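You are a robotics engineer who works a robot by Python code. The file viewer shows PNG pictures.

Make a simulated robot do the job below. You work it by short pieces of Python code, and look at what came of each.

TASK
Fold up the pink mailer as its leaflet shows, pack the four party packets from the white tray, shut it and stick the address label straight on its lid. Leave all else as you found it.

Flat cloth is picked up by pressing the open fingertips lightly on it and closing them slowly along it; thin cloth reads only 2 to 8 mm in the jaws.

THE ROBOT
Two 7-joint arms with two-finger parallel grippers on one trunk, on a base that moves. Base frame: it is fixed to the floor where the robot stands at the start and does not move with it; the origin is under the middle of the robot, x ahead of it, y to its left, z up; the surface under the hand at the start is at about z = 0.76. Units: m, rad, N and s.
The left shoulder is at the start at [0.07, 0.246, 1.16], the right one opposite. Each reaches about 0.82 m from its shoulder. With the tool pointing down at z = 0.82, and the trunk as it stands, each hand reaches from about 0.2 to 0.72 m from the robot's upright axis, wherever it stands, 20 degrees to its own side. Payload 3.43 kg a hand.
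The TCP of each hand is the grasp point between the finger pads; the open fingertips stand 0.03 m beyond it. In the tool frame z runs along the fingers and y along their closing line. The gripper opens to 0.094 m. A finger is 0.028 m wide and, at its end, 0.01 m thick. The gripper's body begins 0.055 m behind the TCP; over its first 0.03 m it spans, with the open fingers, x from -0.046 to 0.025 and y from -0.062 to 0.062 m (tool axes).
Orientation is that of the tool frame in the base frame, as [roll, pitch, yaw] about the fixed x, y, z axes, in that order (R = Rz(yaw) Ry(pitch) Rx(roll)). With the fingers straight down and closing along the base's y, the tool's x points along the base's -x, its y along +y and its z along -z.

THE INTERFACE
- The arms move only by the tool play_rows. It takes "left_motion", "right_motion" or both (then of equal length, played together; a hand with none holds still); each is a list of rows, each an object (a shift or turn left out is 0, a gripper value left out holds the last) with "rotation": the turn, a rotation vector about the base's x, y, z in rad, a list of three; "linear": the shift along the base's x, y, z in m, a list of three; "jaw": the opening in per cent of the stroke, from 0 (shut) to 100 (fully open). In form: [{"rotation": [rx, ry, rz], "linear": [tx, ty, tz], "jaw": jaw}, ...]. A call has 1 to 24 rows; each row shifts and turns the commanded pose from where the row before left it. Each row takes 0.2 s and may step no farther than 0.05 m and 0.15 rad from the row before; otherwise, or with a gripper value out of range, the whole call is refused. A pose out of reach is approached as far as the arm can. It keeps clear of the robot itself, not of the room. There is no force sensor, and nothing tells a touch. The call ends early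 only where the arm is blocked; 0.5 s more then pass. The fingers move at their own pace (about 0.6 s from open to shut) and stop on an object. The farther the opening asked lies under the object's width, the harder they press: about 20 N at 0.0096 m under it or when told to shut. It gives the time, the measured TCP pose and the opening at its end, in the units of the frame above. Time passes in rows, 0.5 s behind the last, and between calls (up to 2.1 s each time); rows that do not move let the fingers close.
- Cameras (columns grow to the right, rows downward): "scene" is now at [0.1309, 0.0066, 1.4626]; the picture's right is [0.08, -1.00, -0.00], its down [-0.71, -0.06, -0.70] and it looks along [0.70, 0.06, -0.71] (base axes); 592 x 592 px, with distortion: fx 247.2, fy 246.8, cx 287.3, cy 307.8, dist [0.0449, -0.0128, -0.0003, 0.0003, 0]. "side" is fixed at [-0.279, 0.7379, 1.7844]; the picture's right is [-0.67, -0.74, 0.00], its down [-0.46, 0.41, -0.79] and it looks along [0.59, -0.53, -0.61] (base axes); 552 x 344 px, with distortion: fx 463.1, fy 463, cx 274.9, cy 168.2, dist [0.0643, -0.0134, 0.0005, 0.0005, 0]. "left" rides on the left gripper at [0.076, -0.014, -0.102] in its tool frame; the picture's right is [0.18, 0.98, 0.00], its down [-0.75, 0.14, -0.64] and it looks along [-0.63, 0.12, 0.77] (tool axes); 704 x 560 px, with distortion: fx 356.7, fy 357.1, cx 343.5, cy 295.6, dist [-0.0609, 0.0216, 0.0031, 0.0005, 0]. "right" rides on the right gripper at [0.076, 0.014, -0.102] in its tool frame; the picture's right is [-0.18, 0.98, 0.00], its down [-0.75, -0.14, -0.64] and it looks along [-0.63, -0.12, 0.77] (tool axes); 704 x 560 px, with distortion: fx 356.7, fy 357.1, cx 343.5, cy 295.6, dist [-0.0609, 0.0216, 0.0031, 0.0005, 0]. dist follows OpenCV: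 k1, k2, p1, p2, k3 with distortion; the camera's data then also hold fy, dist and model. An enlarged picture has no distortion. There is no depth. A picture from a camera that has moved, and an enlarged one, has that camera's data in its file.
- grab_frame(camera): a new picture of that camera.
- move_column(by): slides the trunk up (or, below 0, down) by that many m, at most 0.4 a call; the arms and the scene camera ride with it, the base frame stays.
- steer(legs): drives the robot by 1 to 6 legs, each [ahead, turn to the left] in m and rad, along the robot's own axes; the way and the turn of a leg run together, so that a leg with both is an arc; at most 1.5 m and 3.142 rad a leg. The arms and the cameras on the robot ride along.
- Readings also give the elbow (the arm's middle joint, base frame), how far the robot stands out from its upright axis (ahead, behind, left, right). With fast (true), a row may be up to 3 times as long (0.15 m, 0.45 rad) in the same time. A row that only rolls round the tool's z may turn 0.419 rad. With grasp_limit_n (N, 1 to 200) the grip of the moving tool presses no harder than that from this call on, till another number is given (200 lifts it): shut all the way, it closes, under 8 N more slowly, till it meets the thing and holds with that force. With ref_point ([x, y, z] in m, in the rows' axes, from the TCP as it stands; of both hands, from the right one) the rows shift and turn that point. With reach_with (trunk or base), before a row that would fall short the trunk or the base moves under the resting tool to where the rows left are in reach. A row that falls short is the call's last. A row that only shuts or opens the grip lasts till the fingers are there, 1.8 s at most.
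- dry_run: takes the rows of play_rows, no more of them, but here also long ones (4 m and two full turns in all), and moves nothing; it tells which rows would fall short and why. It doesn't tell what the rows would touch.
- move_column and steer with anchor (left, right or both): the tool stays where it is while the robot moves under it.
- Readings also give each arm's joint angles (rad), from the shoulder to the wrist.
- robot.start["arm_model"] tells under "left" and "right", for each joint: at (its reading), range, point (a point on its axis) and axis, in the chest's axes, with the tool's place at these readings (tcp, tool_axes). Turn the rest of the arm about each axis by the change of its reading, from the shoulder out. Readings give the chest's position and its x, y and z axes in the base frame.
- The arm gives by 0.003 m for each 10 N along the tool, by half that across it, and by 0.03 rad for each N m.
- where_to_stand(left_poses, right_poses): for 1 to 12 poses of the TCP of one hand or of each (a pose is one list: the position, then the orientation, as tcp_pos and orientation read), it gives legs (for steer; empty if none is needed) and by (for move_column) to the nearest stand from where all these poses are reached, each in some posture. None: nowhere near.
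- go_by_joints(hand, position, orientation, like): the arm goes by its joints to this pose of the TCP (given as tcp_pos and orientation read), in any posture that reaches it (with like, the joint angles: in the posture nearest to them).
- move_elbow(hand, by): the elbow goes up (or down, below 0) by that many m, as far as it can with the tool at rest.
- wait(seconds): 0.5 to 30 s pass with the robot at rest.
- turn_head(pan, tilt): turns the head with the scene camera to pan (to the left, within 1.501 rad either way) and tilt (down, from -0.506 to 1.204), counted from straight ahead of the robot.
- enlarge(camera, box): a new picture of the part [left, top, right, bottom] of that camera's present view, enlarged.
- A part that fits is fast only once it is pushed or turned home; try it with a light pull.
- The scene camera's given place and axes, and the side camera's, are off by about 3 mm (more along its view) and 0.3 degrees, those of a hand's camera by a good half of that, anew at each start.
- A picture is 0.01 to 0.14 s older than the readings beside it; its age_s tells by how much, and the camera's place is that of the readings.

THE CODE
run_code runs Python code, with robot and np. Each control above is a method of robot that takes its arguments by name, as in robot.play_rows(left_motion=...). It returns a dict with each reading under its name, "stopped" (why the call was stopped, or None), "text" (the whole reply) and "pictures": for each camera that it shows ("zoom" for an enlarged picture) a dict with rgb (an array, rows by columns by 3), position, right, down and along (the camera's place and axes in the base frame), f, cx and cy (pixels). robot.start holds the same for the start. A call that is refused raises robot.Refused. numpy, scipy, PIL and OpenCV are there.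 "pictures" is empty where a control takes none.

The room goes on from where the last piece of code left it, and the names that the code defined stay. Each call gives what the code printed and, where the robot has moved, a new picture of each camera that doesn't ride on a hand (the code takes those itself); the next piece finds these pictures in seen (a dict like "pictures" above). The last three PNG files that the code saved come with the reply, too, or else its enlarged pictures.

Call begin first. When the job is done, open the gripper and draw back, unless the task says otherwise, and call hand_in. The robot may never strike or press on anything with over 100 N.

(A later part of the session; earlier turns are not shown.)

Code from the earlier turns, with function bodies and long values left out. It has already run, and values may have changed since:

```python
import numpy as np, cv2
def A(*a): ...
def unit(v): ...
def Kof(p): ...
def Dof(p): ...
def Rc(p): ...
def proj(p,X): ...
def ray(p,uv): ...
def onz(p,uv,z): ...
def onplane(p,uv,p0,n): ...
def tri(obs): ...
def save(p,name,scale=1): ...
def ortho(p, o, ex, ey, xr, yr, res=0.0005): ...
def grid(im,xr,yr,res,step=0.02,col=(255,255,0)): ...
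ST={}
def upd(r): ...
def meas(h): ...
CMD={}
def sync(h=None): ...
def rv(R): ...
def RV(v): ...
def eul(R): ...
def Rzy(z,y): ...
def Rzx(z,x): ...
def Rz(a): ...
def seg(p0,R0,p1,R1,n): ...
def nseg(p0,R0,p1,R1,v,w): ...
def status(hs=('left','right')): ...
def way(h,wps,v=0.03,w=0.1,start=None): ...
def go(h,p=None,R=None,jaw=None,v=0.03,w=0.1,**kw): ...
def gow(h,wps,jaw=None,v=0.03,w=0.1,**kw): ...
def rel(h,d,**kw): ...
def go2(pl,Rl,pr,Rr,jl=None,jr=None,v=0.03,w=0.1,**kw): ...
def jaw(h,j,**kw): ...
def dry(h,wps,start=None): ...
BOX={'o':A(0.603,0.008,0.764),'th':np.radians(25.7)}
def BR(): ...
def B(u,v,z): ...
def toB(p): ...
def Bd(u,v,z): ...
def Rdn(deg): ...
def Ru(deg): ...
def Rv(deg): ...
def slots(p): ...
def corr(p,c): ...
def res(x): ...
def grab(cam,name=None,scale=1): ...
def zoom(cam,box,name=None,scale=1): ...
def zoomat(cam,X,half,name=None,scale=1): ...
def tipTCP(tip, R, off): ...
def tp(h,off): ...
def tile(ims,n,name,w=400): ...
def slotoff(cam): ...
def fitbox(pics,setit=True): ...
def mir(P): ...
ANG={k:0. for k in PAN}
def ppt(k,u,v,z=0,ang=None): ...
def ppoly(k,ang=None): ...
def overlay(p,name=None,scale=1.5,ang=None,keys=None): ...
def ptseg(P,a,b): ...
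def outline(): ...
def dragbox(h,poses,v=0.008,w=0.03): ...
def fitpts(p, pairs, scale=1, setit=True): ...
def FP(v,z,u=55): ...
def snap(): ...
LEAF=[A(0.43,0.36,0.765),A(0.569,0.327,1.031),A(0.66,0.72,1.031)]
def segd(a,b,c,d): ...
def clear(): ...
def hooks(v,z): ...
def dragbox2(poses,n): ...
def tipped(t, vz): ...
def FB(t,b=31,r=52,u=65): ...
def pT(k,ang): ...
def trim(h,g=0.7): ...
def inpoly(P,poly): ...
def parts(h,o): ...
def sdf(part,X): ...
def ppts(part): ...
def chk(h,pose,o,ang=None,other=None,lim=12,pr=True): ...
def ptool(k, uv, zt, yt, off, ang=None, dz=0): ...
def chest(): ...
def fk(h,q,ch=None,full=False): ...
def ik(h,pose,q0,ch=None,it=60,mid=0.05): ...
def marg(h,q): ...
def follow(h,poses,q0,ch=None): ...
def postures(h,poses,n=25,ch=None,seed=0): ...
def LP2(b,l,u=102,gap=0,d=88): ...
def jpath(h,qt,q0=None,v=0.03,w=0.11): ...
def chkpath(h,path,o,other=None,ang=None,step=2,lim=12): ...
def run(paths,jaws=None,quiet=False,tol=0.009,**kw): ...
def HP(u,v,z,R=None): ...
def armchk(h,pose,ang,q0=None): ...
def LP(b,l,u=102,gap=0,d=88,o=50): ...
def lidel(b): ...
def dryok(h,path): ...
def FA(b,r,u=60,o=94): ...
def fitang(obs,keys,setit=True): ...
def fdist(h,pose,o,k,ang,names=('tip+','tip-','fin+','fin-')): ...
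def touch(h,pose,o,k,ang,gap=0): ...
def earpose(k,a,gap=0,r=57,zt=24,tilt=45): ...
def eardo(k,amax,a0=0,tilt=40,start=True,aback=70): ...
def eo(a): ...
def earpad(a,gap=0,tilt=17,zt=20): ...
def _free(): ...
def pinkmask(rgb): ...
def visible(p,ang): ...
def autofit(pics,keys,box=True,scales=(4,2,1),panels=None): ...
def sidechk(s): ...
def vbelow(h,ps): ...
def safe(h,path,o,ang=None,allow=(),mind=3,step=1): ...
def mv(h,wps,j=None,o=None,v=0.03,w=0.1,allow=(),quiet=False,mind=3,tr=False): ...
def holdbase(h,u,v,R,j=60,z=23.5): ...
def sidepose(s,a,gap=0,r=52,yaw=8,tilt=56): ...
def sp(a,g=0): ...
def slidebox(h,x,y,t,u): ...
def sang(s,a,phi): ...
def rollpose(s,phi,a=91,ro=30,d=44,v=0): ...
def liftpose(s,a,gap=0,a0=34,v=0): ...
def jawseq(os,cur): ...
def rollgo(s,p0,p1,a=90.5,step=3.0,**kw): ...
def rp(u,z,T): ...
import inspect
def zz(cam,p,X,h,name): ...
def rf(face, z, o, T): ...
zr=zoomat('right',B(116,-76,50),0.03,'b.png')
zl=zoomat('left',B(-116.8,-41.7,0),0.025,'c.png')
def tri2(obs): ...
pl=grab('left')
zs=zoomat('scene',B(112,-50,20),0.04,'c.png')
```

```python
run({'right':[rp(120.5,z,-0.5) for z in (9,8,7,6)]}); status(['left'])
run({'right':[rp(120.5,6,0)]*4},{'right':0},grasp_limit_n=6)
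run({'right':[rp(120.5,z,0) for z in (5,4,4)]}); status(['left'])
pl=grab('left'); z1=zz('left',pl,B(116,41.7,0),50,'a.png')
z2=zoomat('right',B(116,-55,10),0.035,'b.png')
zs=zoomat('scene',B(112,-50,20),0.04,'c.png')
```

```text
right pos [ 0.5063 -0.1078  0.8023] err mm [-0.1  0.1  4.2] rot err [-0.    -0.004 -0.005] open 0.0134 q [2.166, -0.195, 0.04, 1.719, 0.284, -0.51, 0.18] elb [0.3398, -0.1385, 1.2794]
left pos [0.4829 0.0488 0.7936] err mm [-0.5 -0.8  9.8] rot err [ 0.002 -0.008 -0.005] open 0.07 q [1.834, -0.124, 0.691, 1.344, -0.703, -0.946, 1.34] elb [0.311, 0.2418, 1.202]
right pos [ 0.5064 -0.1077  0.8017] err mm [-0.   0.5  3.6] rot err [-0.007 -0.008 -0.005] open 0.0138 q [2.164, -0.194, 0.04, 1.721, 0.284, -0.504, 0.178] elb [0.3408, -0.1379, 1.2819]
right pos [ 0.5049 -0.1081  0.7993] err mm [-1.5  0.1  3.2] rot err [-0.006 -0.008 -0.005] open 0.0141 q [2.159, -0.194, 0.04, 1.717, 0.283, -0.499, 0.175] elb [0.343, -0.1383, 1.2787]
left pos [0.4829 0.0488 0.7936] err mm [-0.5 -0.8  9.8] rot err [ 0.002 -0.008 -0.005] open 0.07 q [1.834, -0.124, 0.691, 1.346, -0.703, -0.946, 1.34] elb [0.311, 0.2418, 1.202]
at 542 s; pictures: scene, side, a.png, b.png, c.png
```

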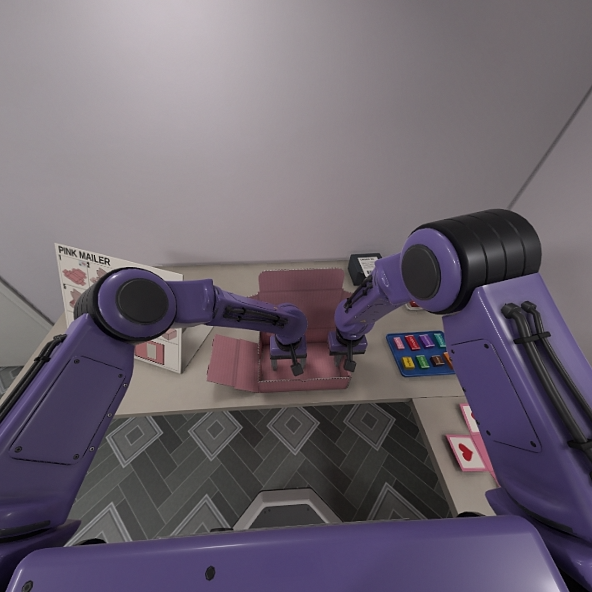

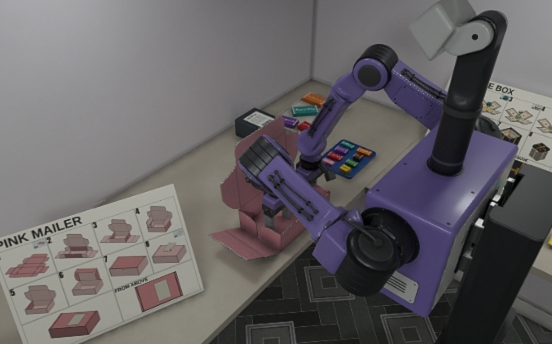

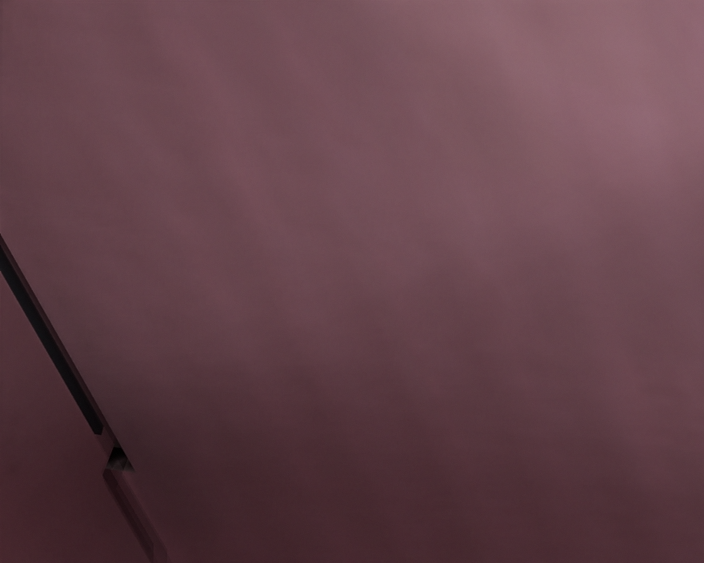

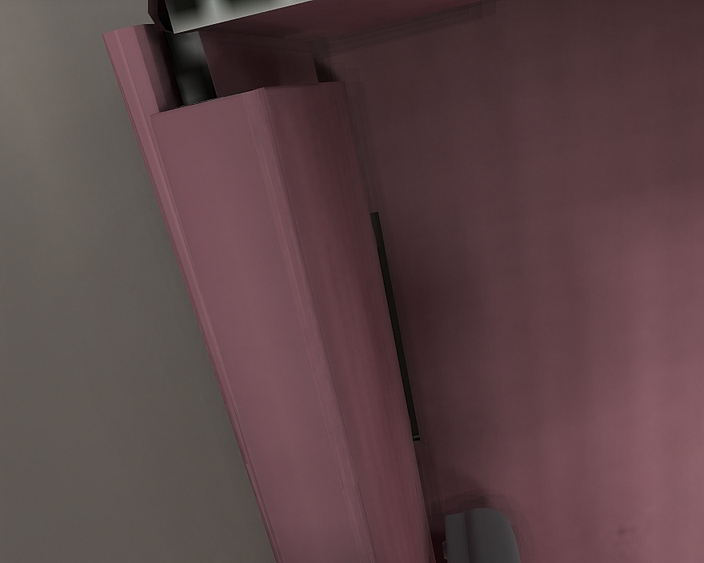

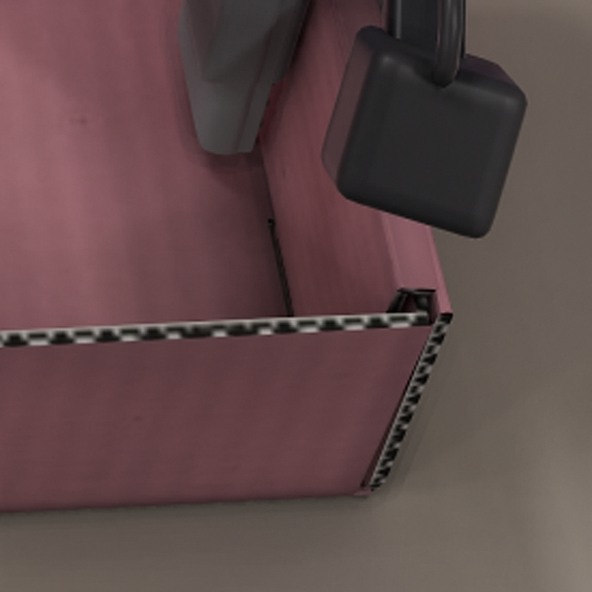

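```python
run({'right':[rp(120.5,6,0),rp(120.5,7.5,0)]},quiet=True)
run({'right':[rp(120.5,7.5,0)]*3},{'right':19/0.94},grasp_limit_n=200)
run({'right':[rp(120.5,8,0)]*3},{'right':25/0.94}); status(['left'])
pl=grab('left'); z1=zz('left',pl,B(116,41.7,0),50,'a.png')
z2=zoomat('right',B(116,-40,10),0.06,'b.png')
zs=zoomat('scene',B(112,-50,20),0.04,'c.png')
```

```text
right pos [ 0.5057 -0.1061  0.7992] err mm [-0.7  2.1 -0.4] rot err [-0.008 -0.001 -0.004] open 0.0187 q [2.157, -0.194, 0.042, 1.714, 0.284, -0.51, 0.18] elb [0.3445, -0.1388, 1.2789]
right pos [ 0.5069 -0.1067  0.8013] err mm [0.5 1.5 1.2] rot err [-0.007 -0.003 -0.004] open 0.0247 q [2.161, -0.194, 0.042, 1.716, 0.284, -0.51, 0.18] elb [0.343, -0.1381, 1.2786]
left pos [0.4829 0.0488 0.7935] err mm [-0.5 -0.8  9.7] rot err [ 0.001 -0.005 -0.003] open 0.07 q [1.836, -0.124, 0.691, 1.347, -0.703, -0.946, 1.34] elb [0.311, 0.2418, 1.202]
at 545 s; pictures: scene, side, a.png, b.png, c.png
```

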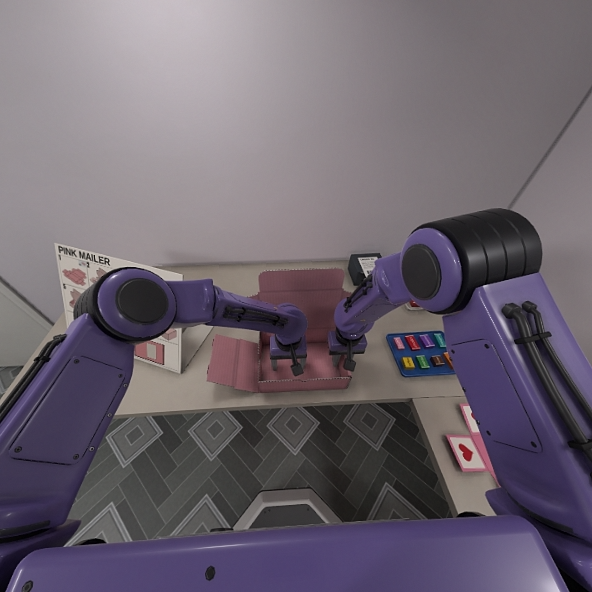

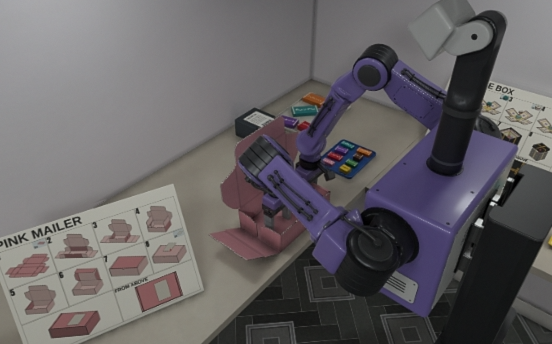

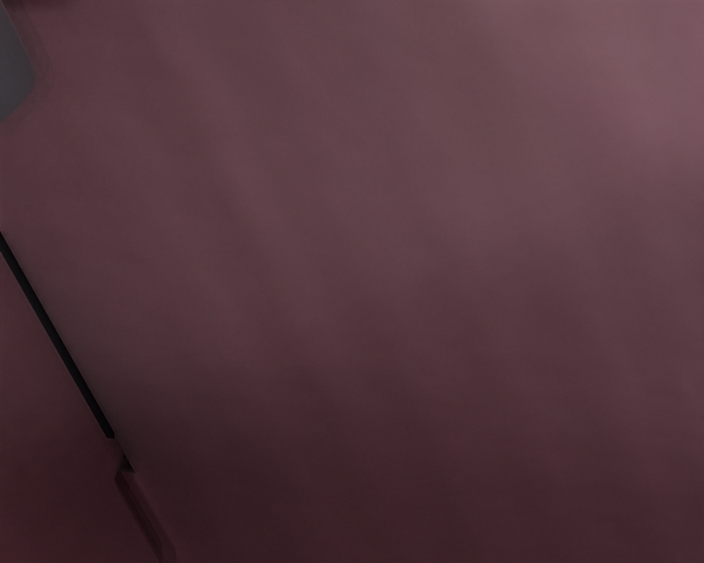

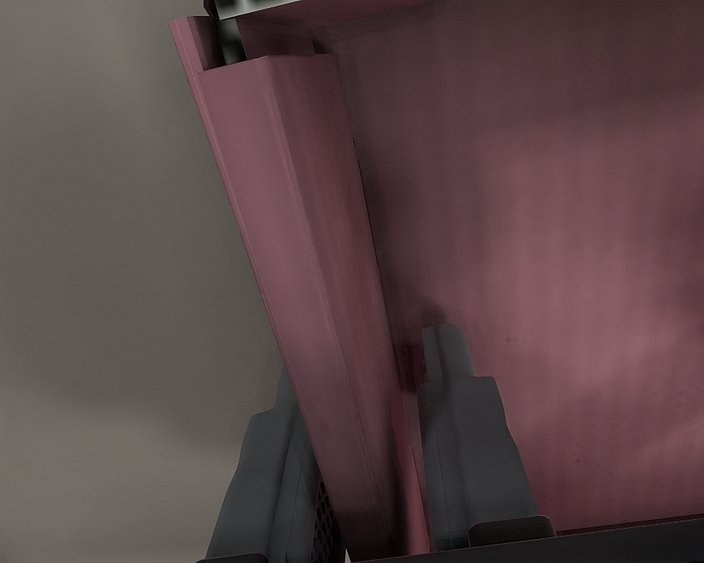

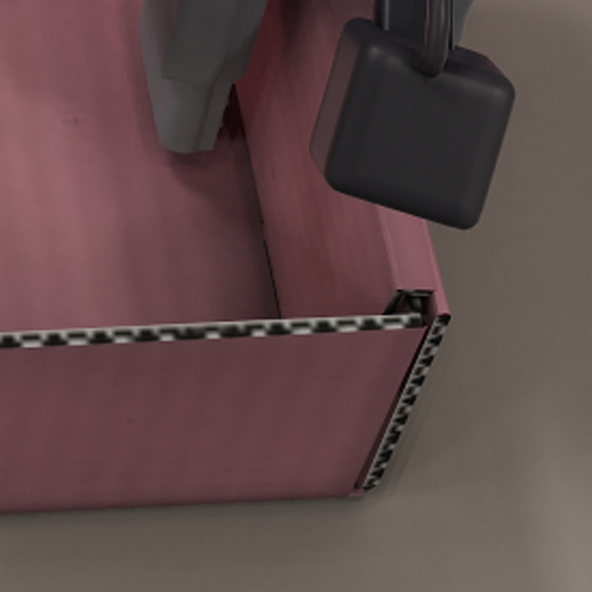

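```python
def onv(p,uv,v):
    d=np.ravel(ray(p,uv)); o=np.array(p['position']); ob=toB(o); db=toB(o+d*0.1)-ob
    t=(v-ob[1])/db[1]; return ob+t*db
print('slot corner',toB(onz(z1,(133,470),BOX['o'][2])[0]).round(1))
for nm,uv,v in [('strip end now',(112,437),56.8),('corner now',(115,478),59.9),('strip 6N',(100,433),56.8),('corner 6N',(104,468),59.9),('strip 38N',(90,440),56.8),('corner 38N',(94,482),59.9)]:
    print(nm,onv(z1,uv,v).round(1), toB(onz(z1,uv,BOX['o'][2])[0]).round(1))
from PIL import Image
im=Image.fromarray(z1['rgb']).crop((0,330,230,563)).resize((920,932),Image.LANCZOS)
a=np.asarray(im).astype(float); a=np.clip((a/ a.max())**0.7*255,0,255).astype('uint8'); Image.fromarray(a).save('a.png')
```

```text
slot corner [115.5  61.6   0. ]
strip end now [114.5  56.8   1.1] [115.7  57.9   0. ]
corner now [114.3  59.9   2.9] [117.4  62.9   0. ]
strip 6N [115.6  56.8   0.8] [116.5  57.6   0. ]
corner 6N [115.8  59.9   1.9] [117.9  61.8   0. ]
strip 38N [115.7  56.8   1.8] [117.7  58.6   0. ]
corner 38N [115.4  59.9   3.7] [119.5  63.8   0. ]
at 545 s; pictures: a.png
```

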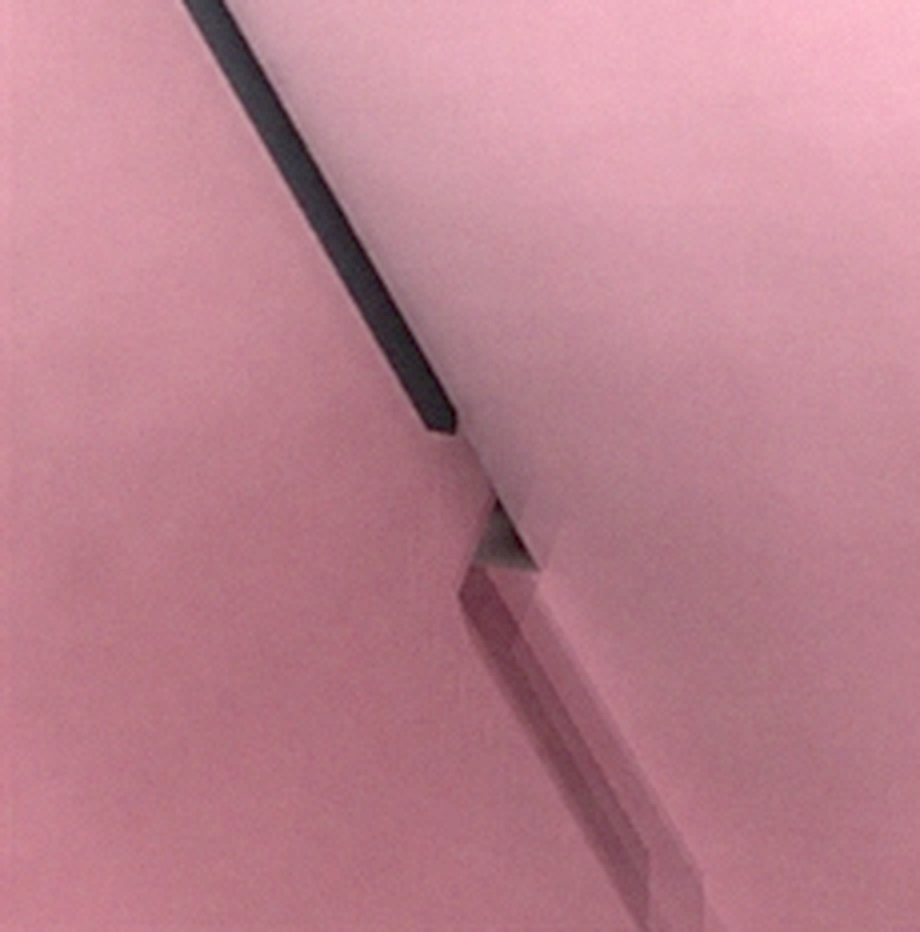

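```python
for nm,a,b in [('spine out',(433,291),(199,73)),('spine in',(398,291),(268,55)),('outer top',(450,315),(167,21))]:
    X,e=tri2([(zs,a),(z2,b)]); print(nm,toB(X).round(1),e)
run({'right':[rp(121,8,0)]*2},{'right':34/0.94},quiet=True)
gow('right',[rp(121.5,84,0)],v=0.02)
# inner finger over the spine's inner edge
def rf(face,z,o,T): return rp(face+o/2,z,T)
run({'right':[rf(122,84,34,0)]*2},quiet=True)
pl=grab('left'); za=zz('left',pl,B(116,41.7,0),50,None)
run({'right':[rf(122,z,34,0) for z in (81,78,76,75,74,73,72,71,70,69,68)]})
pl=grab('left'); zb=zz('left',pl,B(116,41.7,0),50,None)
z2=zoomat('right',B(116,-20,50),0.08,'b.png')
zs=zoomat('scene',B(112,-40,40),0.05,'c.png')
def cmp(ps,box=(0,330,230,563),name='a.png'):
    ims=[np.asarray(Image.fromarray(p['rgb']).crop(box).resize((2*(box[2]-box[0]),2*(box[3]-box[1])),Image.LANCZOS)).astype(float) for p in ps]
    a=np.hstack(ims); a=np.clip((a/a.max())**0.7*255,0,255).astype('uint8'); Image.fromarray(a).save(name)
cmp([za,zb])
```

```text
spine out [122.9 -73.2  70.4] [np.float64(0.6), np.float64(0.6)]
spine in [115.8 -73.6  72.2] [np.float64(1.2), np.float64(1.2)]
outer top [124.6 -77.7  70.2] [np.float64(0.8), np.float64(0.8)]
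right pos [ 0.5051 -0.1085  0.8773] err mm [-1.5  0.7  1.2] rot err [-0.005 -0.006 -0.005] open 0.0338 q [2.384, -0.178, 0.066, 1.817, 0.307, -0.648, 0.223] elb [0.308, -0.1501, 1.3334]
right pos [ 0.5087 -0.1237  0.8662] err mm [-0.4  2.8  6.1] rot err [ 0.002 -0.002 -0.003] open 0.0338 q [2.347, -0.136, 0.042, 1.806, 0.288, -0.627, 0.182] elb [0.3187, -0.1604, 1.3257]
at 550 s; pictures: scene, side, b.png, c.png, a.png
```

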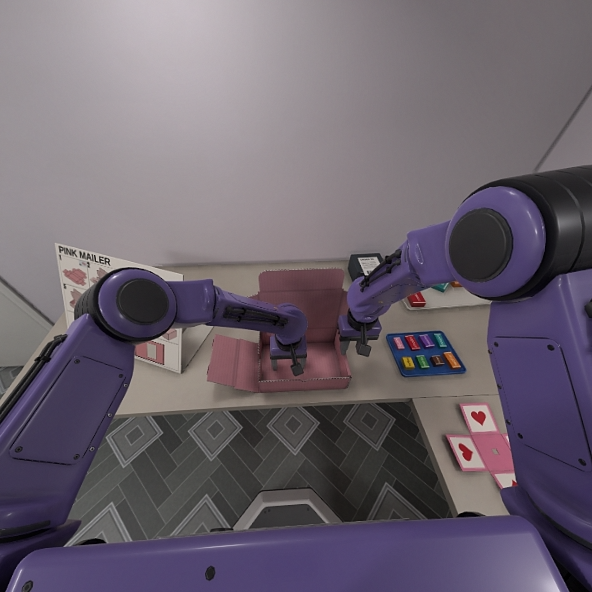

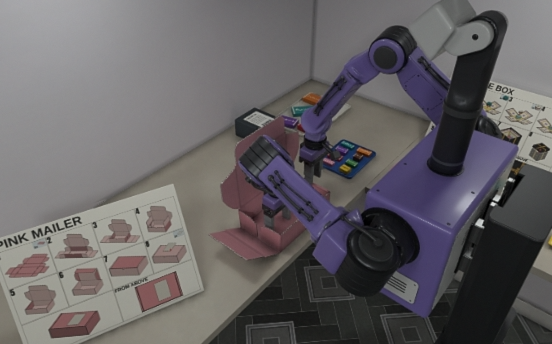

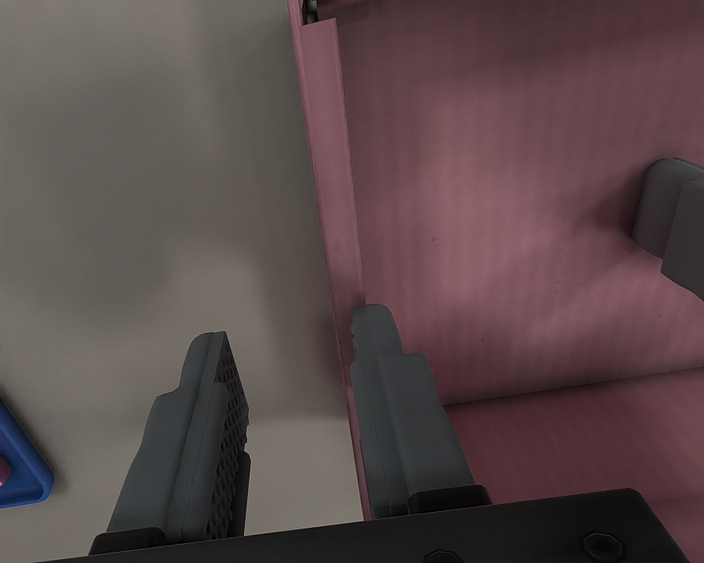

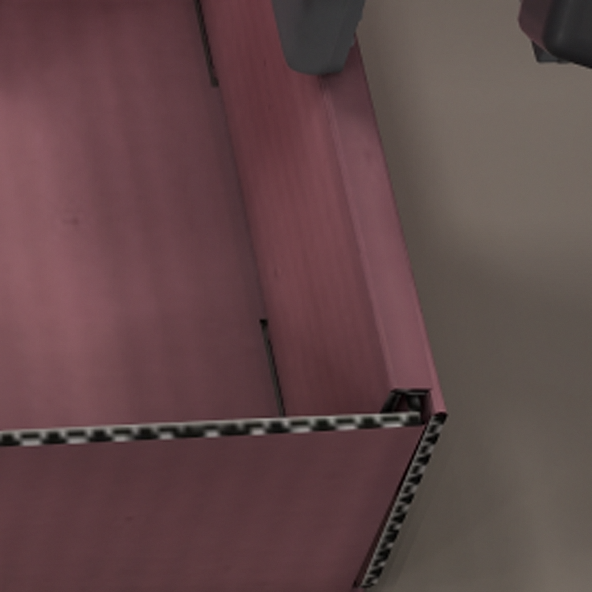

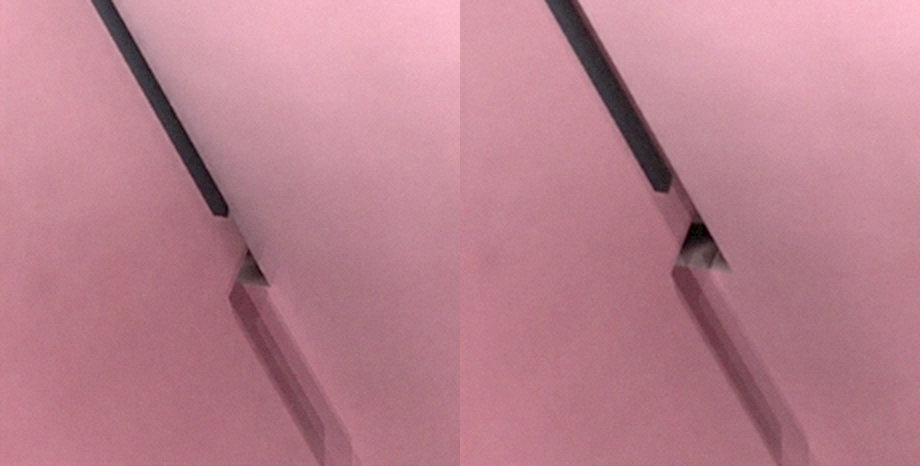

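```python
run({'right':[rf(122,z,34,0) for z in (66,65,65)]})
pl=grab('left'); zc=zz('left',pl,B(116,41.7,0),50,None)
run({'right':[rf(122,z,34,0) for z in (68,71,74,78,84,90)]})
pl=grab('left'); zd=zz('left',pl,B(116,41.7,0),50,None)
status(['left'])
cmp([za,zb,zc,zd],box=(40,360,200,563))
zs=zoomat('scene',B(112,0,30),0.07,'c.png')
```

```text
STOPPED None ['right']
t: 550.5
left_tcp_pos: [0.4828, 0.0488, 0.7936]
left_orientation: [-3.141, 0.009, -2.997]
left_opening: 0.07
left_joint angles: [1.833, -0.127, 0.689, 1.34, -0.703, -0.946, 1.34]
left_elbow: [0.3146, 0.2417, 1.1981]
right_tcp_pos: [0.5086, -0.1236, 0.8658]
right_orientation: [-3.141, 0.004, -2.997]
right_opening: 0.0339
right_joint angles: [2.346, -0.129, 0.044, 1.806, 0.286, -0.623, 0.176]
right_elbow: [0.3175, -0.1606, 1.3249]
right joints allow a turn about the tool's z of: [1.047, -4.363]
trunk travel left (down, up): [-0.727, 0.113]
robot x, y, heading: [-0.0019, 0.0016, 0.144]
stands out: [0.542, 0.272, 0.309, 0.309]
chest position: [-0.0081, -0.0007, 1.1458]
chest axes: [[0.989, 0.1477, 0.0038], [-0.1477, 0.989, -0.0007], [-0.0039, 0.0001, 1.0]]
head pan, tilt: [-0.049, 0.852]
right pos [ 0.5086 -0.1236  0.8658] err mm [-0.5  2.9  8.7] rot err [-0.    -0.004 -0.003] open 0.0339 q [2.346, -0.129, 0.044, 1.806, 0.286, -0.623, 0.176] elb [0.3175, -0.1606, 1.3249]
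Traceback (most recent call last):
  File "code106", line 1, in <module>
    run({'right':[rf(122,z,34,0) for z in (66,65,65)]})
    ~~~^^^^^^^^^^^^^^^^^^^^^^^^^^^^^^^^^^^^^^^^^^^^^^^^
  File "code42", line 20, in run
    raise Exception('motion not completed')
Exception: motion not completed
at 551 s; pictures: scene, side
```

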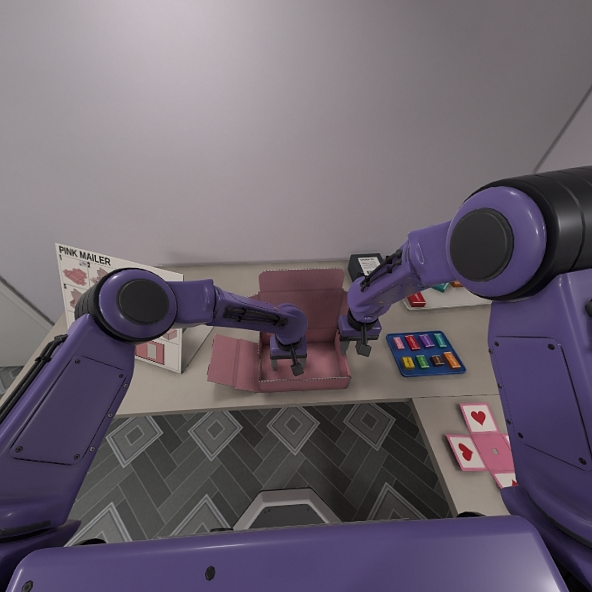

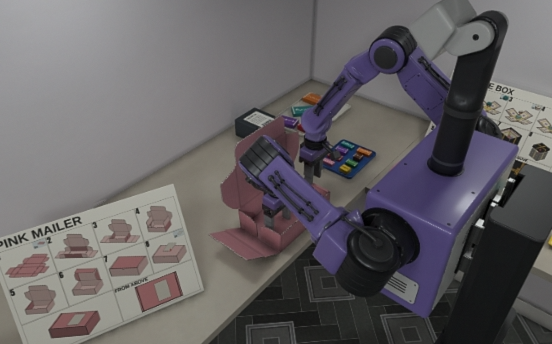

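```python
CMD['right']=rf(122,65,34,0)
pl=grab('left'); zc=zz('left',pl,B(116,41.7,0),50,None)
run({'right':[rf(122,z,34,0) for z in (68,71,74,78,84,90)]})
pl=grab('left'); zd=zz('left',pl,B(116,41.7,0),50,None)
status(['left'])
cmp([za,zb,zc,zd],box=(40,360,200,563))
zs=zoomat('scene',B(112,0,30),0.07,'c.png')
```

```text
right pos [ 0.508  -0.1234  0.883 ] err mm [-1.1  3.1  0.9] rot err [-0.006 -0.007 -0.005] open 0.0336 q [2.402, -0.141, 0.045, 1.831, 0.293, -0.656, 0.199] elb [0.3061, -0.1624, 1.3388]
left pos [0.483  0.0488 0.7935] err mm [-0.4 -0.8  9.7] rot err [ 0.    -0.006 -0.002] open 0.07 q [1.836, -0.124, 0.691, 1.346, -0.703, -0.946, 1.34] elb [0.3151, 0.2402, 1.1989]
at 552 s; pictures: scene, side, a.png, c.png
```

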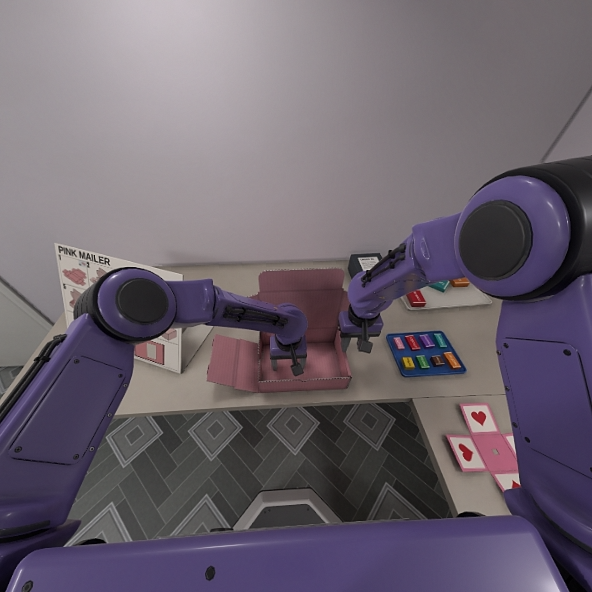

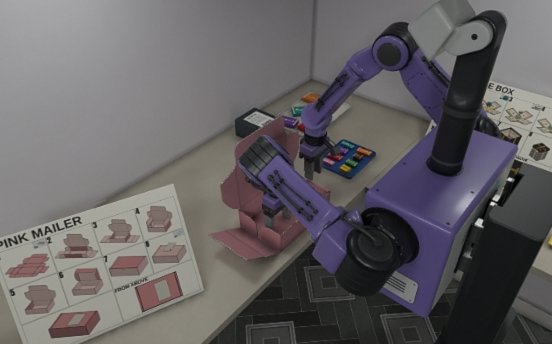

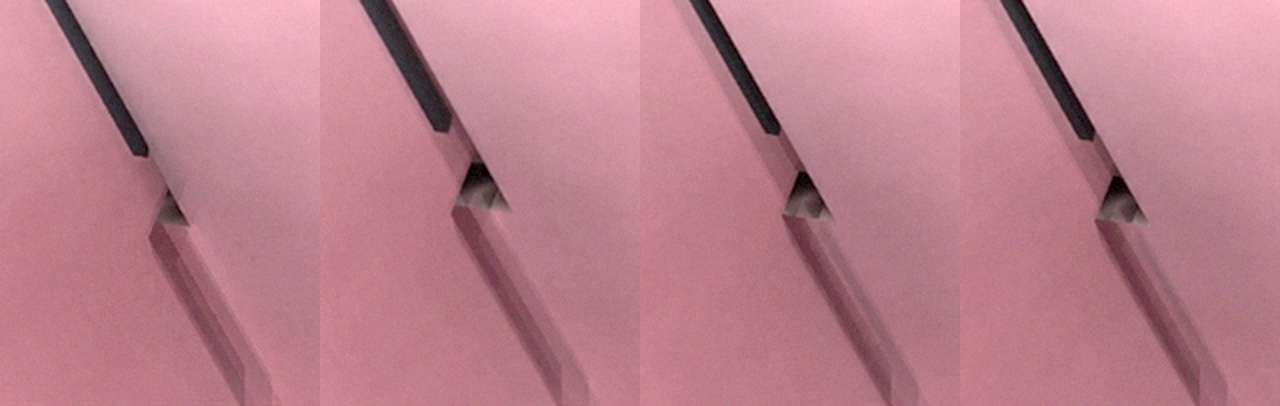

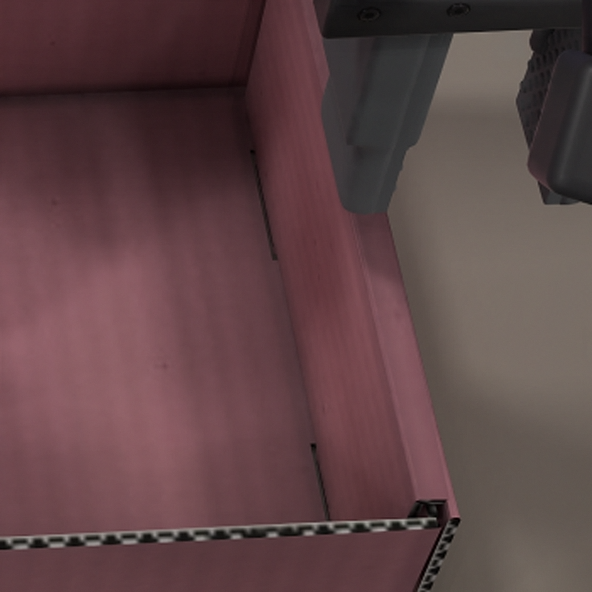

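```python
go('left',CMD['left'][0]+A(0,0,0.012),v=0.006,quiet=True)
go('left',B(-38,-10,125),v=0.025); 
go('right',B(150,-20,140),v=0.025)
trim('left'); trim('right')
go('left',B(-38,-10,126)); go('right',B(150,-20,141))
ps=zoomat('scene',B(-30,0,60),0.25); pl=grab('left'); pr=grab('right'); pz=zoomat('side',B(-30,0,60),0.28)
ANG.update(oR=90,sR=90,iR=90,eFR=90,eBR=90,back=87)
autofit([ps,pl,pr],['front','back','lid','oL','eFL','eBL'])
overlay(ps,'a.png',1.7); overlay(pl,'b.png',1.3); overlay(pz,'c.png',1.7); print(BOX,ANG)
```

```text
left pos [0.4721 0.0469 0.8902] err mm [-1.2 -0.2  1.4] rot err [ 0.002 -0.006 -0.002] open 0.07 q [2.075, -0.042, 0.784, 1.524, -0.586, -1.068, 1.393] elb [0.2932, 0.258, 1.2707]
right pos [ 0.4918 -0.1394  0.905 ] err mm [0.8 0.9 1.2] rot err [-0.008 -0.003 -0.004] open 0.0336 q [2.506, -0.117, 0.042, 1.937, 0.284, -0.656, 0.18] elb [0.2887, -0.1695, 1.3635]
left pos [0.4735 0.0478 0.8888] err mm [ 0.2  0.7 -1. ] rot err [ 0.001 -0.002 -0.001] open 0.07 q [2.073, -0.044, 0.784, 1.518, -0.585, -1.07, 1.391] elb [0.2932, 0.258, 1.2707]
right pos [ 0.4897 -0.1392  0.9056] err mm [-1.3  1.1  0.8] rot err [-0.002 -0.001 -0.001] open 0.0336 q [2.508, -0.117, 0.042, 1.939, 0.284, -0.654, 0.18] elb [0.2867, -0.1691, 1.3632]
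box [0.4914 0.0114] 8.89 {'front': 89.8, 'back': 87.2, 'lid': -1.1, 'oL': 32.5, 'eFL': 88.9, 'eBL': 87.3} n 929 med 1.24
{'o': array([0.4914, 0.0114, 0.7638]), 'th': np.float64(0.1551466962180409)} {'base': 0.0, 'front': np.float64(89.79695775844394), 'back': np.float64(87.1698715191628), 'lid': np.float64(-1.0841755716827068), 'tuck': 0.0, 'eFR': 90, 'eBR': 90, 'wR': 0.0, 'oR': 90, 'sR': 90, 'iR': 90, 'eFL': np.float64(88.94734060222103), 'eBL': np.float64(87.2529843770992), 'wL': 0.0, 'oL': np.float64(32.45436775148141), 'sL': 0, 'iL': 0.0, 'tip': 0}
at 557 s; pictures: scene, side, a.png, b.png, c.png
```

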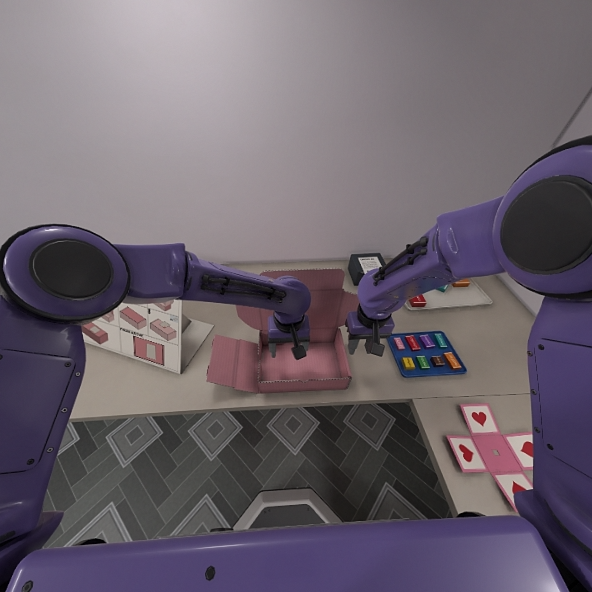

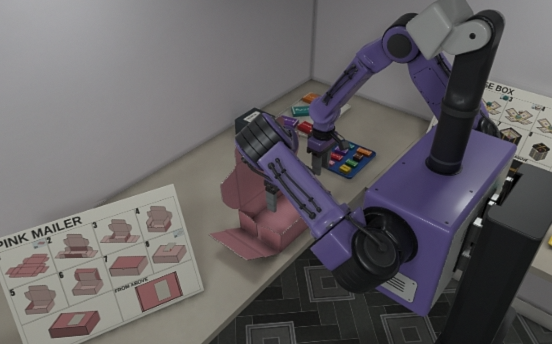

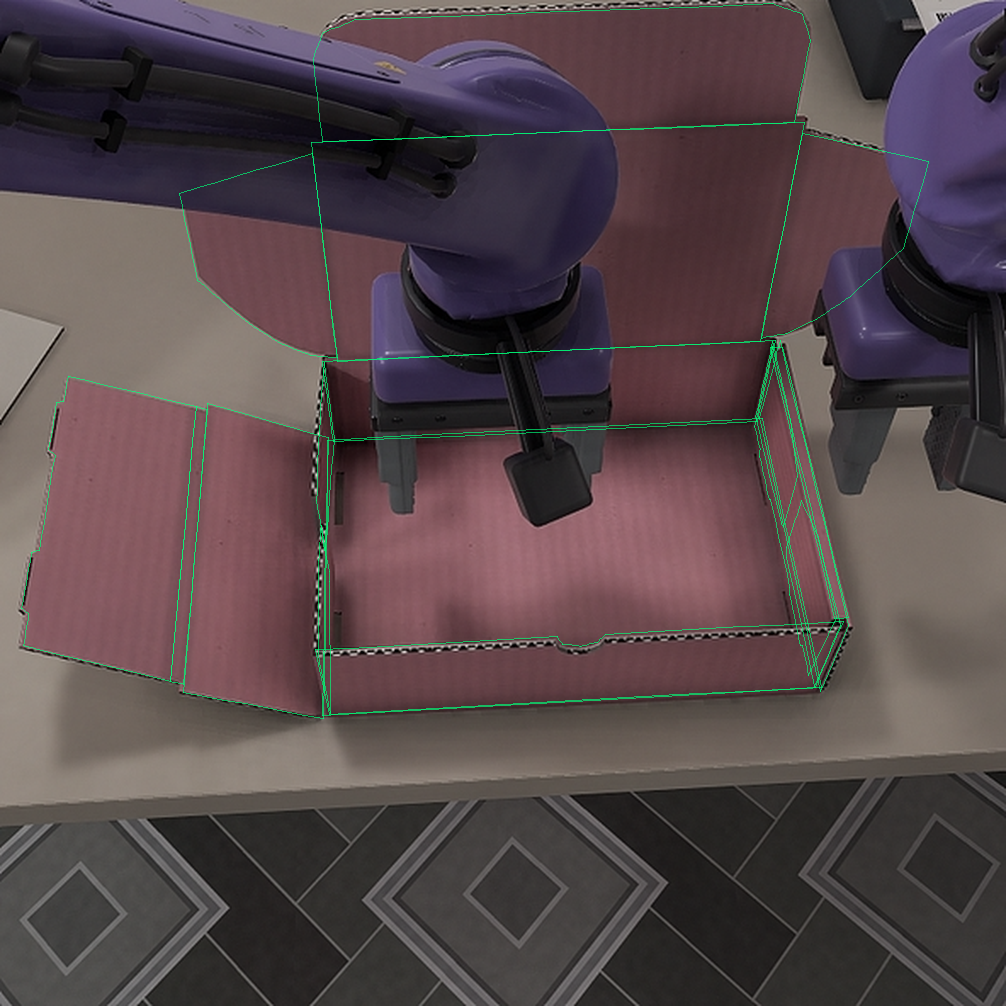

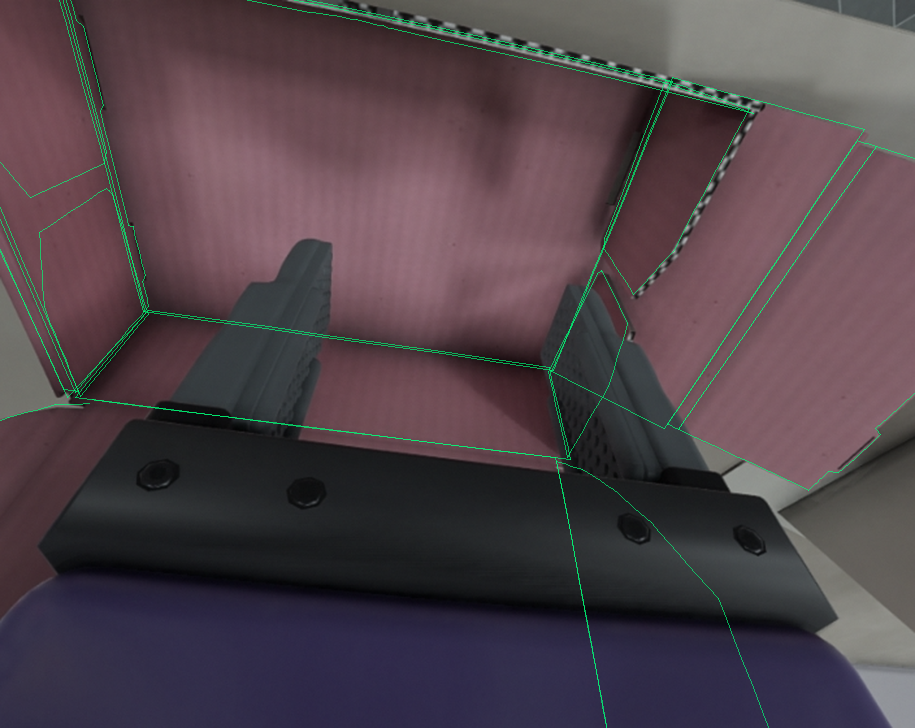

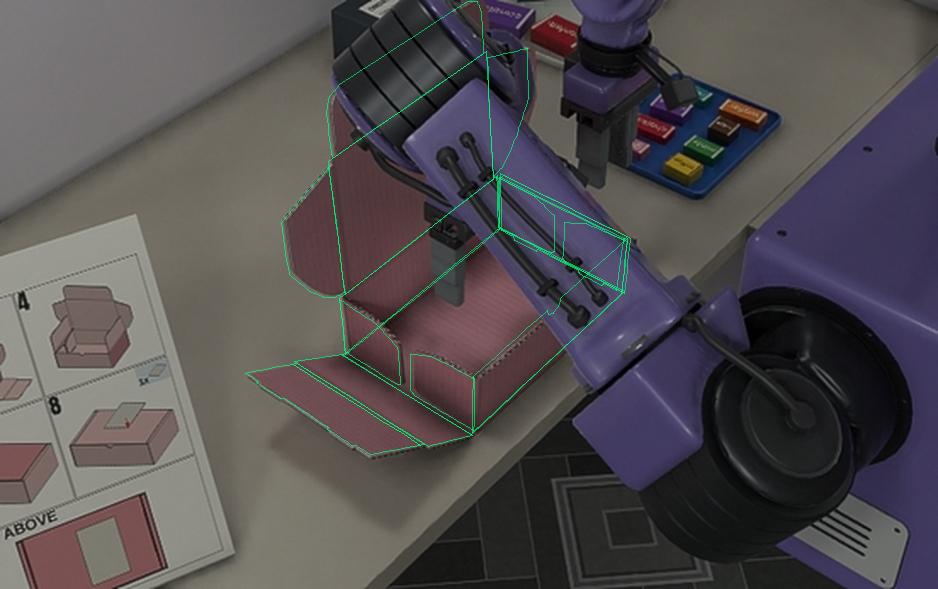

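```python
import copy
B0=copy.deepcopy(BOX)
def leftseq():
    L=[]
    ps,o,an=liftpose(-1,35,7); L.append(((ps[0]+Bd(-0.03,0,0.012),ps[1]),o,an))
    for a in (35,45,55,65,75,85,90.5):
        L.append(liftpose(-1,a,0))
    for f in (60,90,120,150,170):
        ps,o,T=rollpose(-1,f,90.5); L.append((ps,o,sang(-1,90.5,f)))
    return L
for (x,y,t) in [(0.50,-0.02,22),(0.50,-0.07,9),(0.505,-0.07,16),(0.51,-0.09,12)]:
    BOX['o'][:2]=(x,y); BOX['th']=np.radians(t)
    L=leftseq(); q=A(ST['left_joint angles']); print('----',x,y,t)
    for i,(ps,o,an) in enumerate(L):
        q,e=ik('left',ps,q); P=fk('left',q,None,True)[2]
        lf=round(1000*min(segd(P[3],P[5],LEAF[0],LEAF[1]),segd(P[3],P[5],LEAF[1],LEAF[2])))
        if i in (0,1,3,5,7,9,12): print(i,'e%.4f'%e,q.round(2),'forearm-leaf',lf,{k:v for k,v in chk('left',ps,o,{**ANG,**an},None,lim=70,pr=False).items() if 'leaf' in k or 'table' in k})
BOX.update(copy.deepcopy(B0)); print(robot.start['arm_model']['left'].keys() if isinstance(robot.start['arm_model']['left'],dict) else '')
```

```text
---- 0.5 -0.02 22
0 e0.0000 [ 1.31  1.32  1.18  1.94 -0.19 -0.61 -0.14] forearm-leaf 176 {'tip+/table': 44.6, 'fin+/table': 52.0, 'tip-/table': 69.1, 'body/table': 55.8}
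1 e0.0000 [ 1.3   1.22  1.18  1.93 -0.2  -0.51 -0.15] forearm-leaf 154 {'tip+/table': 38.5, 'fin+/table': 45.9, 'tip-/table': 62.9, 'body/table': 49.7}
3 e0.0000 [ 1.25  1.17  1.26  1.94 -0.11 -0.48 -0.22] forearm-leaf 145 {'tip+/table': 32.7, 'fin+/table': 38.2, 'body/table': 61.2, 'rail/table': 59.1}
5 e0.0000 [ 1.15  1.03  1.36  1.89 -0.03 -0.41 -0.33] forearm-leaf 130 {'tip+/table': 25.9, 'fin+/table': 29.4, 'body/table': 58.4, 'rail/table': 46.3}
7 e0.0000 [ 1.04  0.92  1.46  1.81  0.02 -0.39 -0.41] forearm-leaf 127 {'tip+/table': 21.5, 'fin+/table': 23.5, 'body/table': 49.4, 'rail/table': 37.3}
9 e0.0000 [ 1.89  0.48  0.67  1.88 -0.11 -0.09  0.17] forearm-leaf 173 {'tip+/table': 24.1, 'fin+/table': 38.8}
12 e0.0000 [ 2.22 -0.38  0.32  1.63  0.14 -0.58  0.88] forearm-leaf 254 {'tip+/table': 30.6, 'fin+/table': 55.7, 'tip-/table': 31.9, 'fin-/table': 57.1}
---- 0.5 -0.07 9
0 e0.0001 [ 1.27  1.02  1.33  1.61 -0.18 -0.91  0.02] forearm-leaf 87 {'tip+/table': 44.6, 'fin+/table': 52.0, 'tip-/table': 69.1, 'body/table': 55.8, 'body/leaflet': 13.8, 'motor/leaflet': 15.8, 'neck/leaflet': 18.5}
1 e0.0000 [ 1.26  0.94  1.32  1.62 -0.21 -0.83  0.02] forearm-leaf 69 {'tip+/table': 38.5, 'fin+/table': 45.9, 'tip-/table': 62.9, 'body/table': 49.7, 'neck/leaflet': 23.3, 'wrist/leaflet': 17.2}
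3 e0.0000 [ 1.23  0.9   1.37  1.63 -0.16 -0.79 -0.01] forearm-leaf 69 {'tip+/table': 32.7, 'fin+/table': 38.2, 'body/table': 61.2, 'rail/table': 59.1, 'wrist/leaflet': 16.6}
5 e0.0000 [ 1.17  0.79  1.42  1.6  -0.12 -0.72 -0.07] forearm-leaf 84 {'tip+/table': 25.9, 'fin+/table': 29.4, 'body/table': 58.4, 'rail/table': 46.3}
7 e0.0000 [ 1.11  0.69  1.47  1.54 -0.09 -0.69 -0.14] forearm-leaf 104 {'tip+/table': 21.5, 'fin+/table': 23.5, 'body/table': 49.4, 'rail/table': 37.3}
9 e0.0000 [ 1.71  0.42  0.89  1.63 -0.41 -0.42  0.46] forearm-leaf 165 {'tip+/table': 24.1, 'fin+/table': 38.8}
12 e0.0000 [ 2.03 -0.25  0.53  1.42 -0.33 -0.79  1.09] forearm-leaf 272 {'tip+/table': 30.6, 'fin+/table': 55.7, 'tip-/table': 31.9, 'fin-/table': 57.1}
---- 0.505 -0.07 16
0 e0.0000 [ 1.23  1.14  1.33  1.82 -0.28 -0.68 -0.  ] forearm-leaf 124 {'tip+/table': 44.6, 'fin+/table': 52.0, 'tip-/table': 69.1, 'body/table': 55.8}
1 e0.0000 [ 1.23  1.05  1.31  1.81 -0.31 -0.59  0.01] forearm-leaf 110 {'tip+/table': 38.5, 'fin+/table': 45.9, 'tip-/table': 62.9, 'body/table': 49.7}
3 e0.0000 [ 1.19  1.    1.38  1.81 -0.25 -0.56 -0.03] forearm-leaf 109 {'tip+/table': 32.7, 'fin+/table': 38.2, 'body/table': 61.2, 'rail/table': 59.1}
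5 e0.0000 [ 1.11  0.86  1.45  1.75 -0.21 -0.49 -0.11] forearm-leaf 116 {'tip+/table': 25.9, 'fin+/table': 29.4, 'body/table': 58.4, 'rail/table': 46.3}
7 e0.0000 [ 1.03  0.75  1.51  1.68 -0.18 -0.47 -0.17] forearm-leaf 129 {'tip+/table': 21.5, 'fin+/table': 23.5, 'body/table': 49.4, 'rail/table': 37.3}
9 e0.0000 [ 1.8   0.38  0.79  1.73 -0.37 -0.21  0.46] forearm-leaf 184 {'tip+/table': 24.1, 'fin+/table': 38.8}
12 e0.0000 [ 2.1  -0.34  0.45  1.46 -0.14 -0.71  1.09] forearm-leaf 285 {'tip+/table': 30.6, 'fin+/table': 55.7, 'tip-/table': 31.9, 'fin-/table': 57.1}
---- 0.51 -0.09 12
0 e0.0001 [ 1.23  1.02  1.36  1.7  -0.27 -0.77  0.05] forearm-leaf 90 {'tip+/table': 44.6, 'fin+/table': 52.0, 'tip-/table': 69.1, 'body/table': 55.8}
1 e0.0000 [ 1.23  0.94  1.35  1.69 -0.3  -0.69  0.06] forearm-leaf 81 {'tip+/table': 38.5, 'fin+/table': 45.9, 'tip-/table': 62.9, 'body/table': 49.7, 'wrist/leaflet': 28.9}
3 e0.0000 [ 1.19  0.89  1.4   1.69 -0.25 -0.66  0.02] forearm-leaf 86 {'tip+/table': 32.7, 'fin+/table': 38.2, 'body/table': 61.2, 'rail/table': 59.1}
5 e0.0000 [ 1.13  0.76  1.46  1.64 -0.22 -0.6  -0.04] forearm-leaf 107 {'tip+/table': 25.9, 'fin+/table': 29.4, 'body/table': 58.4, 'rail/table': 46.3}
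7 e0.0000 [ 1.06  0.66  1.51  1.56 -0.19 -0.58 -0.11] forearm-leaf 125 {'tip+/table': 21.5, 'fin+/table': 23.5, 'body/table': 49.4, 'rail/table': 37.3}
9 e0.0000 [ 1.72  0.35  0.87  1.62 -0.44 -0.34  0.53] forearm-leaf 181 {'tip+/table': 24.1, 'fin+/table': 38.8}
12 e0.0000 [ 2.02 -0.31  0.53  1.36 -0.28 -0.82  1.15] forearm-leaf 288 {'tip+/table': 30.6, 'fin+/table': 55.7, 'tip-/table': 31.9, 'fin-/table': 57.1}
dict_keys(['at', 'range', 'point', 'axis', 'slides', 'tcp', 'tool_axes'])
at 557 s; pictures: none, as the robot has not moved
```

```python
mv('left',[(B(-60,-30,135),Rdn(0)),(B(-170,-70,150),Rdn(0))],tr=True); clear()
slidebox('right',0.502,-0.02,22,50)
ps=zoomat('scene',B(-30,0,60),0.25); pl=grab('left'); pr=grab('right')
autofit([ps,pl,pr],['front','back','lid','oL','eFL','eBL'])
overlay(ps,'a.png',1.7); status()
```

```text
n 5 tcp range [-170.  -70.  135.] [-60. -30. 150.] {}
left pos [0.3948 0.1689 0.9131] err mm [-1.2  0.4 -0.7] rot err [-0.002 -0.    -0.001] open 0.07 q [2.339, 0.328, 0.632, 2.039, -0.756, -0.93, 1.367] elb [0.2343, 0.3605, 1.3222]
leaflet: forearm 0.246 tool 0.204 cam 0.289
n 16 tcp range [ 50. -83. 130.] [144. -28. 140.] {}
n 5 tcp range [ 50. -82.  57.] [ 50. -80. 115.] {}
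right pos [ 0.4204 -0.0495  0.8199] err mm [ 0.   0.8 -1. ] rot err [-0.002 -0.005 -0.004] open 0.0068 q [2.297, -0.14, 0.328, 1.988, -0.389, -0.398, -0.688] elb [0.3248, -0.1492, 1.3151]
right pos [ 0.4464 -0.0962  0.8196] err mm [-0.4  0.  -1.3] rot err [-0.001 -0.004  0.002] open 0.0068 q [2.267, 0.035, 0.269, 1.976, -0.538, -0.442, -0.93] elb [0.339, -0.1992, 1.3111]
opening 0.0068
box [ 0.5034 -0.0192] 22.34 {'front': 88.2, 'back': 88.1, 'lid': -2.2, 'oL': 31.5, 'eFL': 93.4, 'eBL': 89.2} n 930 med 1.1
left pos [0.3949 0.1691 0.913 ] err mm [-0.3  0.3 -0.3] rot err [-0.001  0.002 -0.   ] open 0.07 q [2.339, 0.326, 0.632, 2.037, -0.754, -0.932, 1.367] elb [0.2372, 0.3598, 1.3257]
right pos [ 0.4465 -0.0961  0.9062] err mm [-0.3  0.1  0.3] rot err [-0.001 -0.002  0.002] open 0.0421 q [2.505, 0.147, 0.332, 2.061, -0.424, -0.668, -0.927] elb [0.3002, -0.2351, 1.3648]
at 570 s; pictures: scene, side, a.png
```

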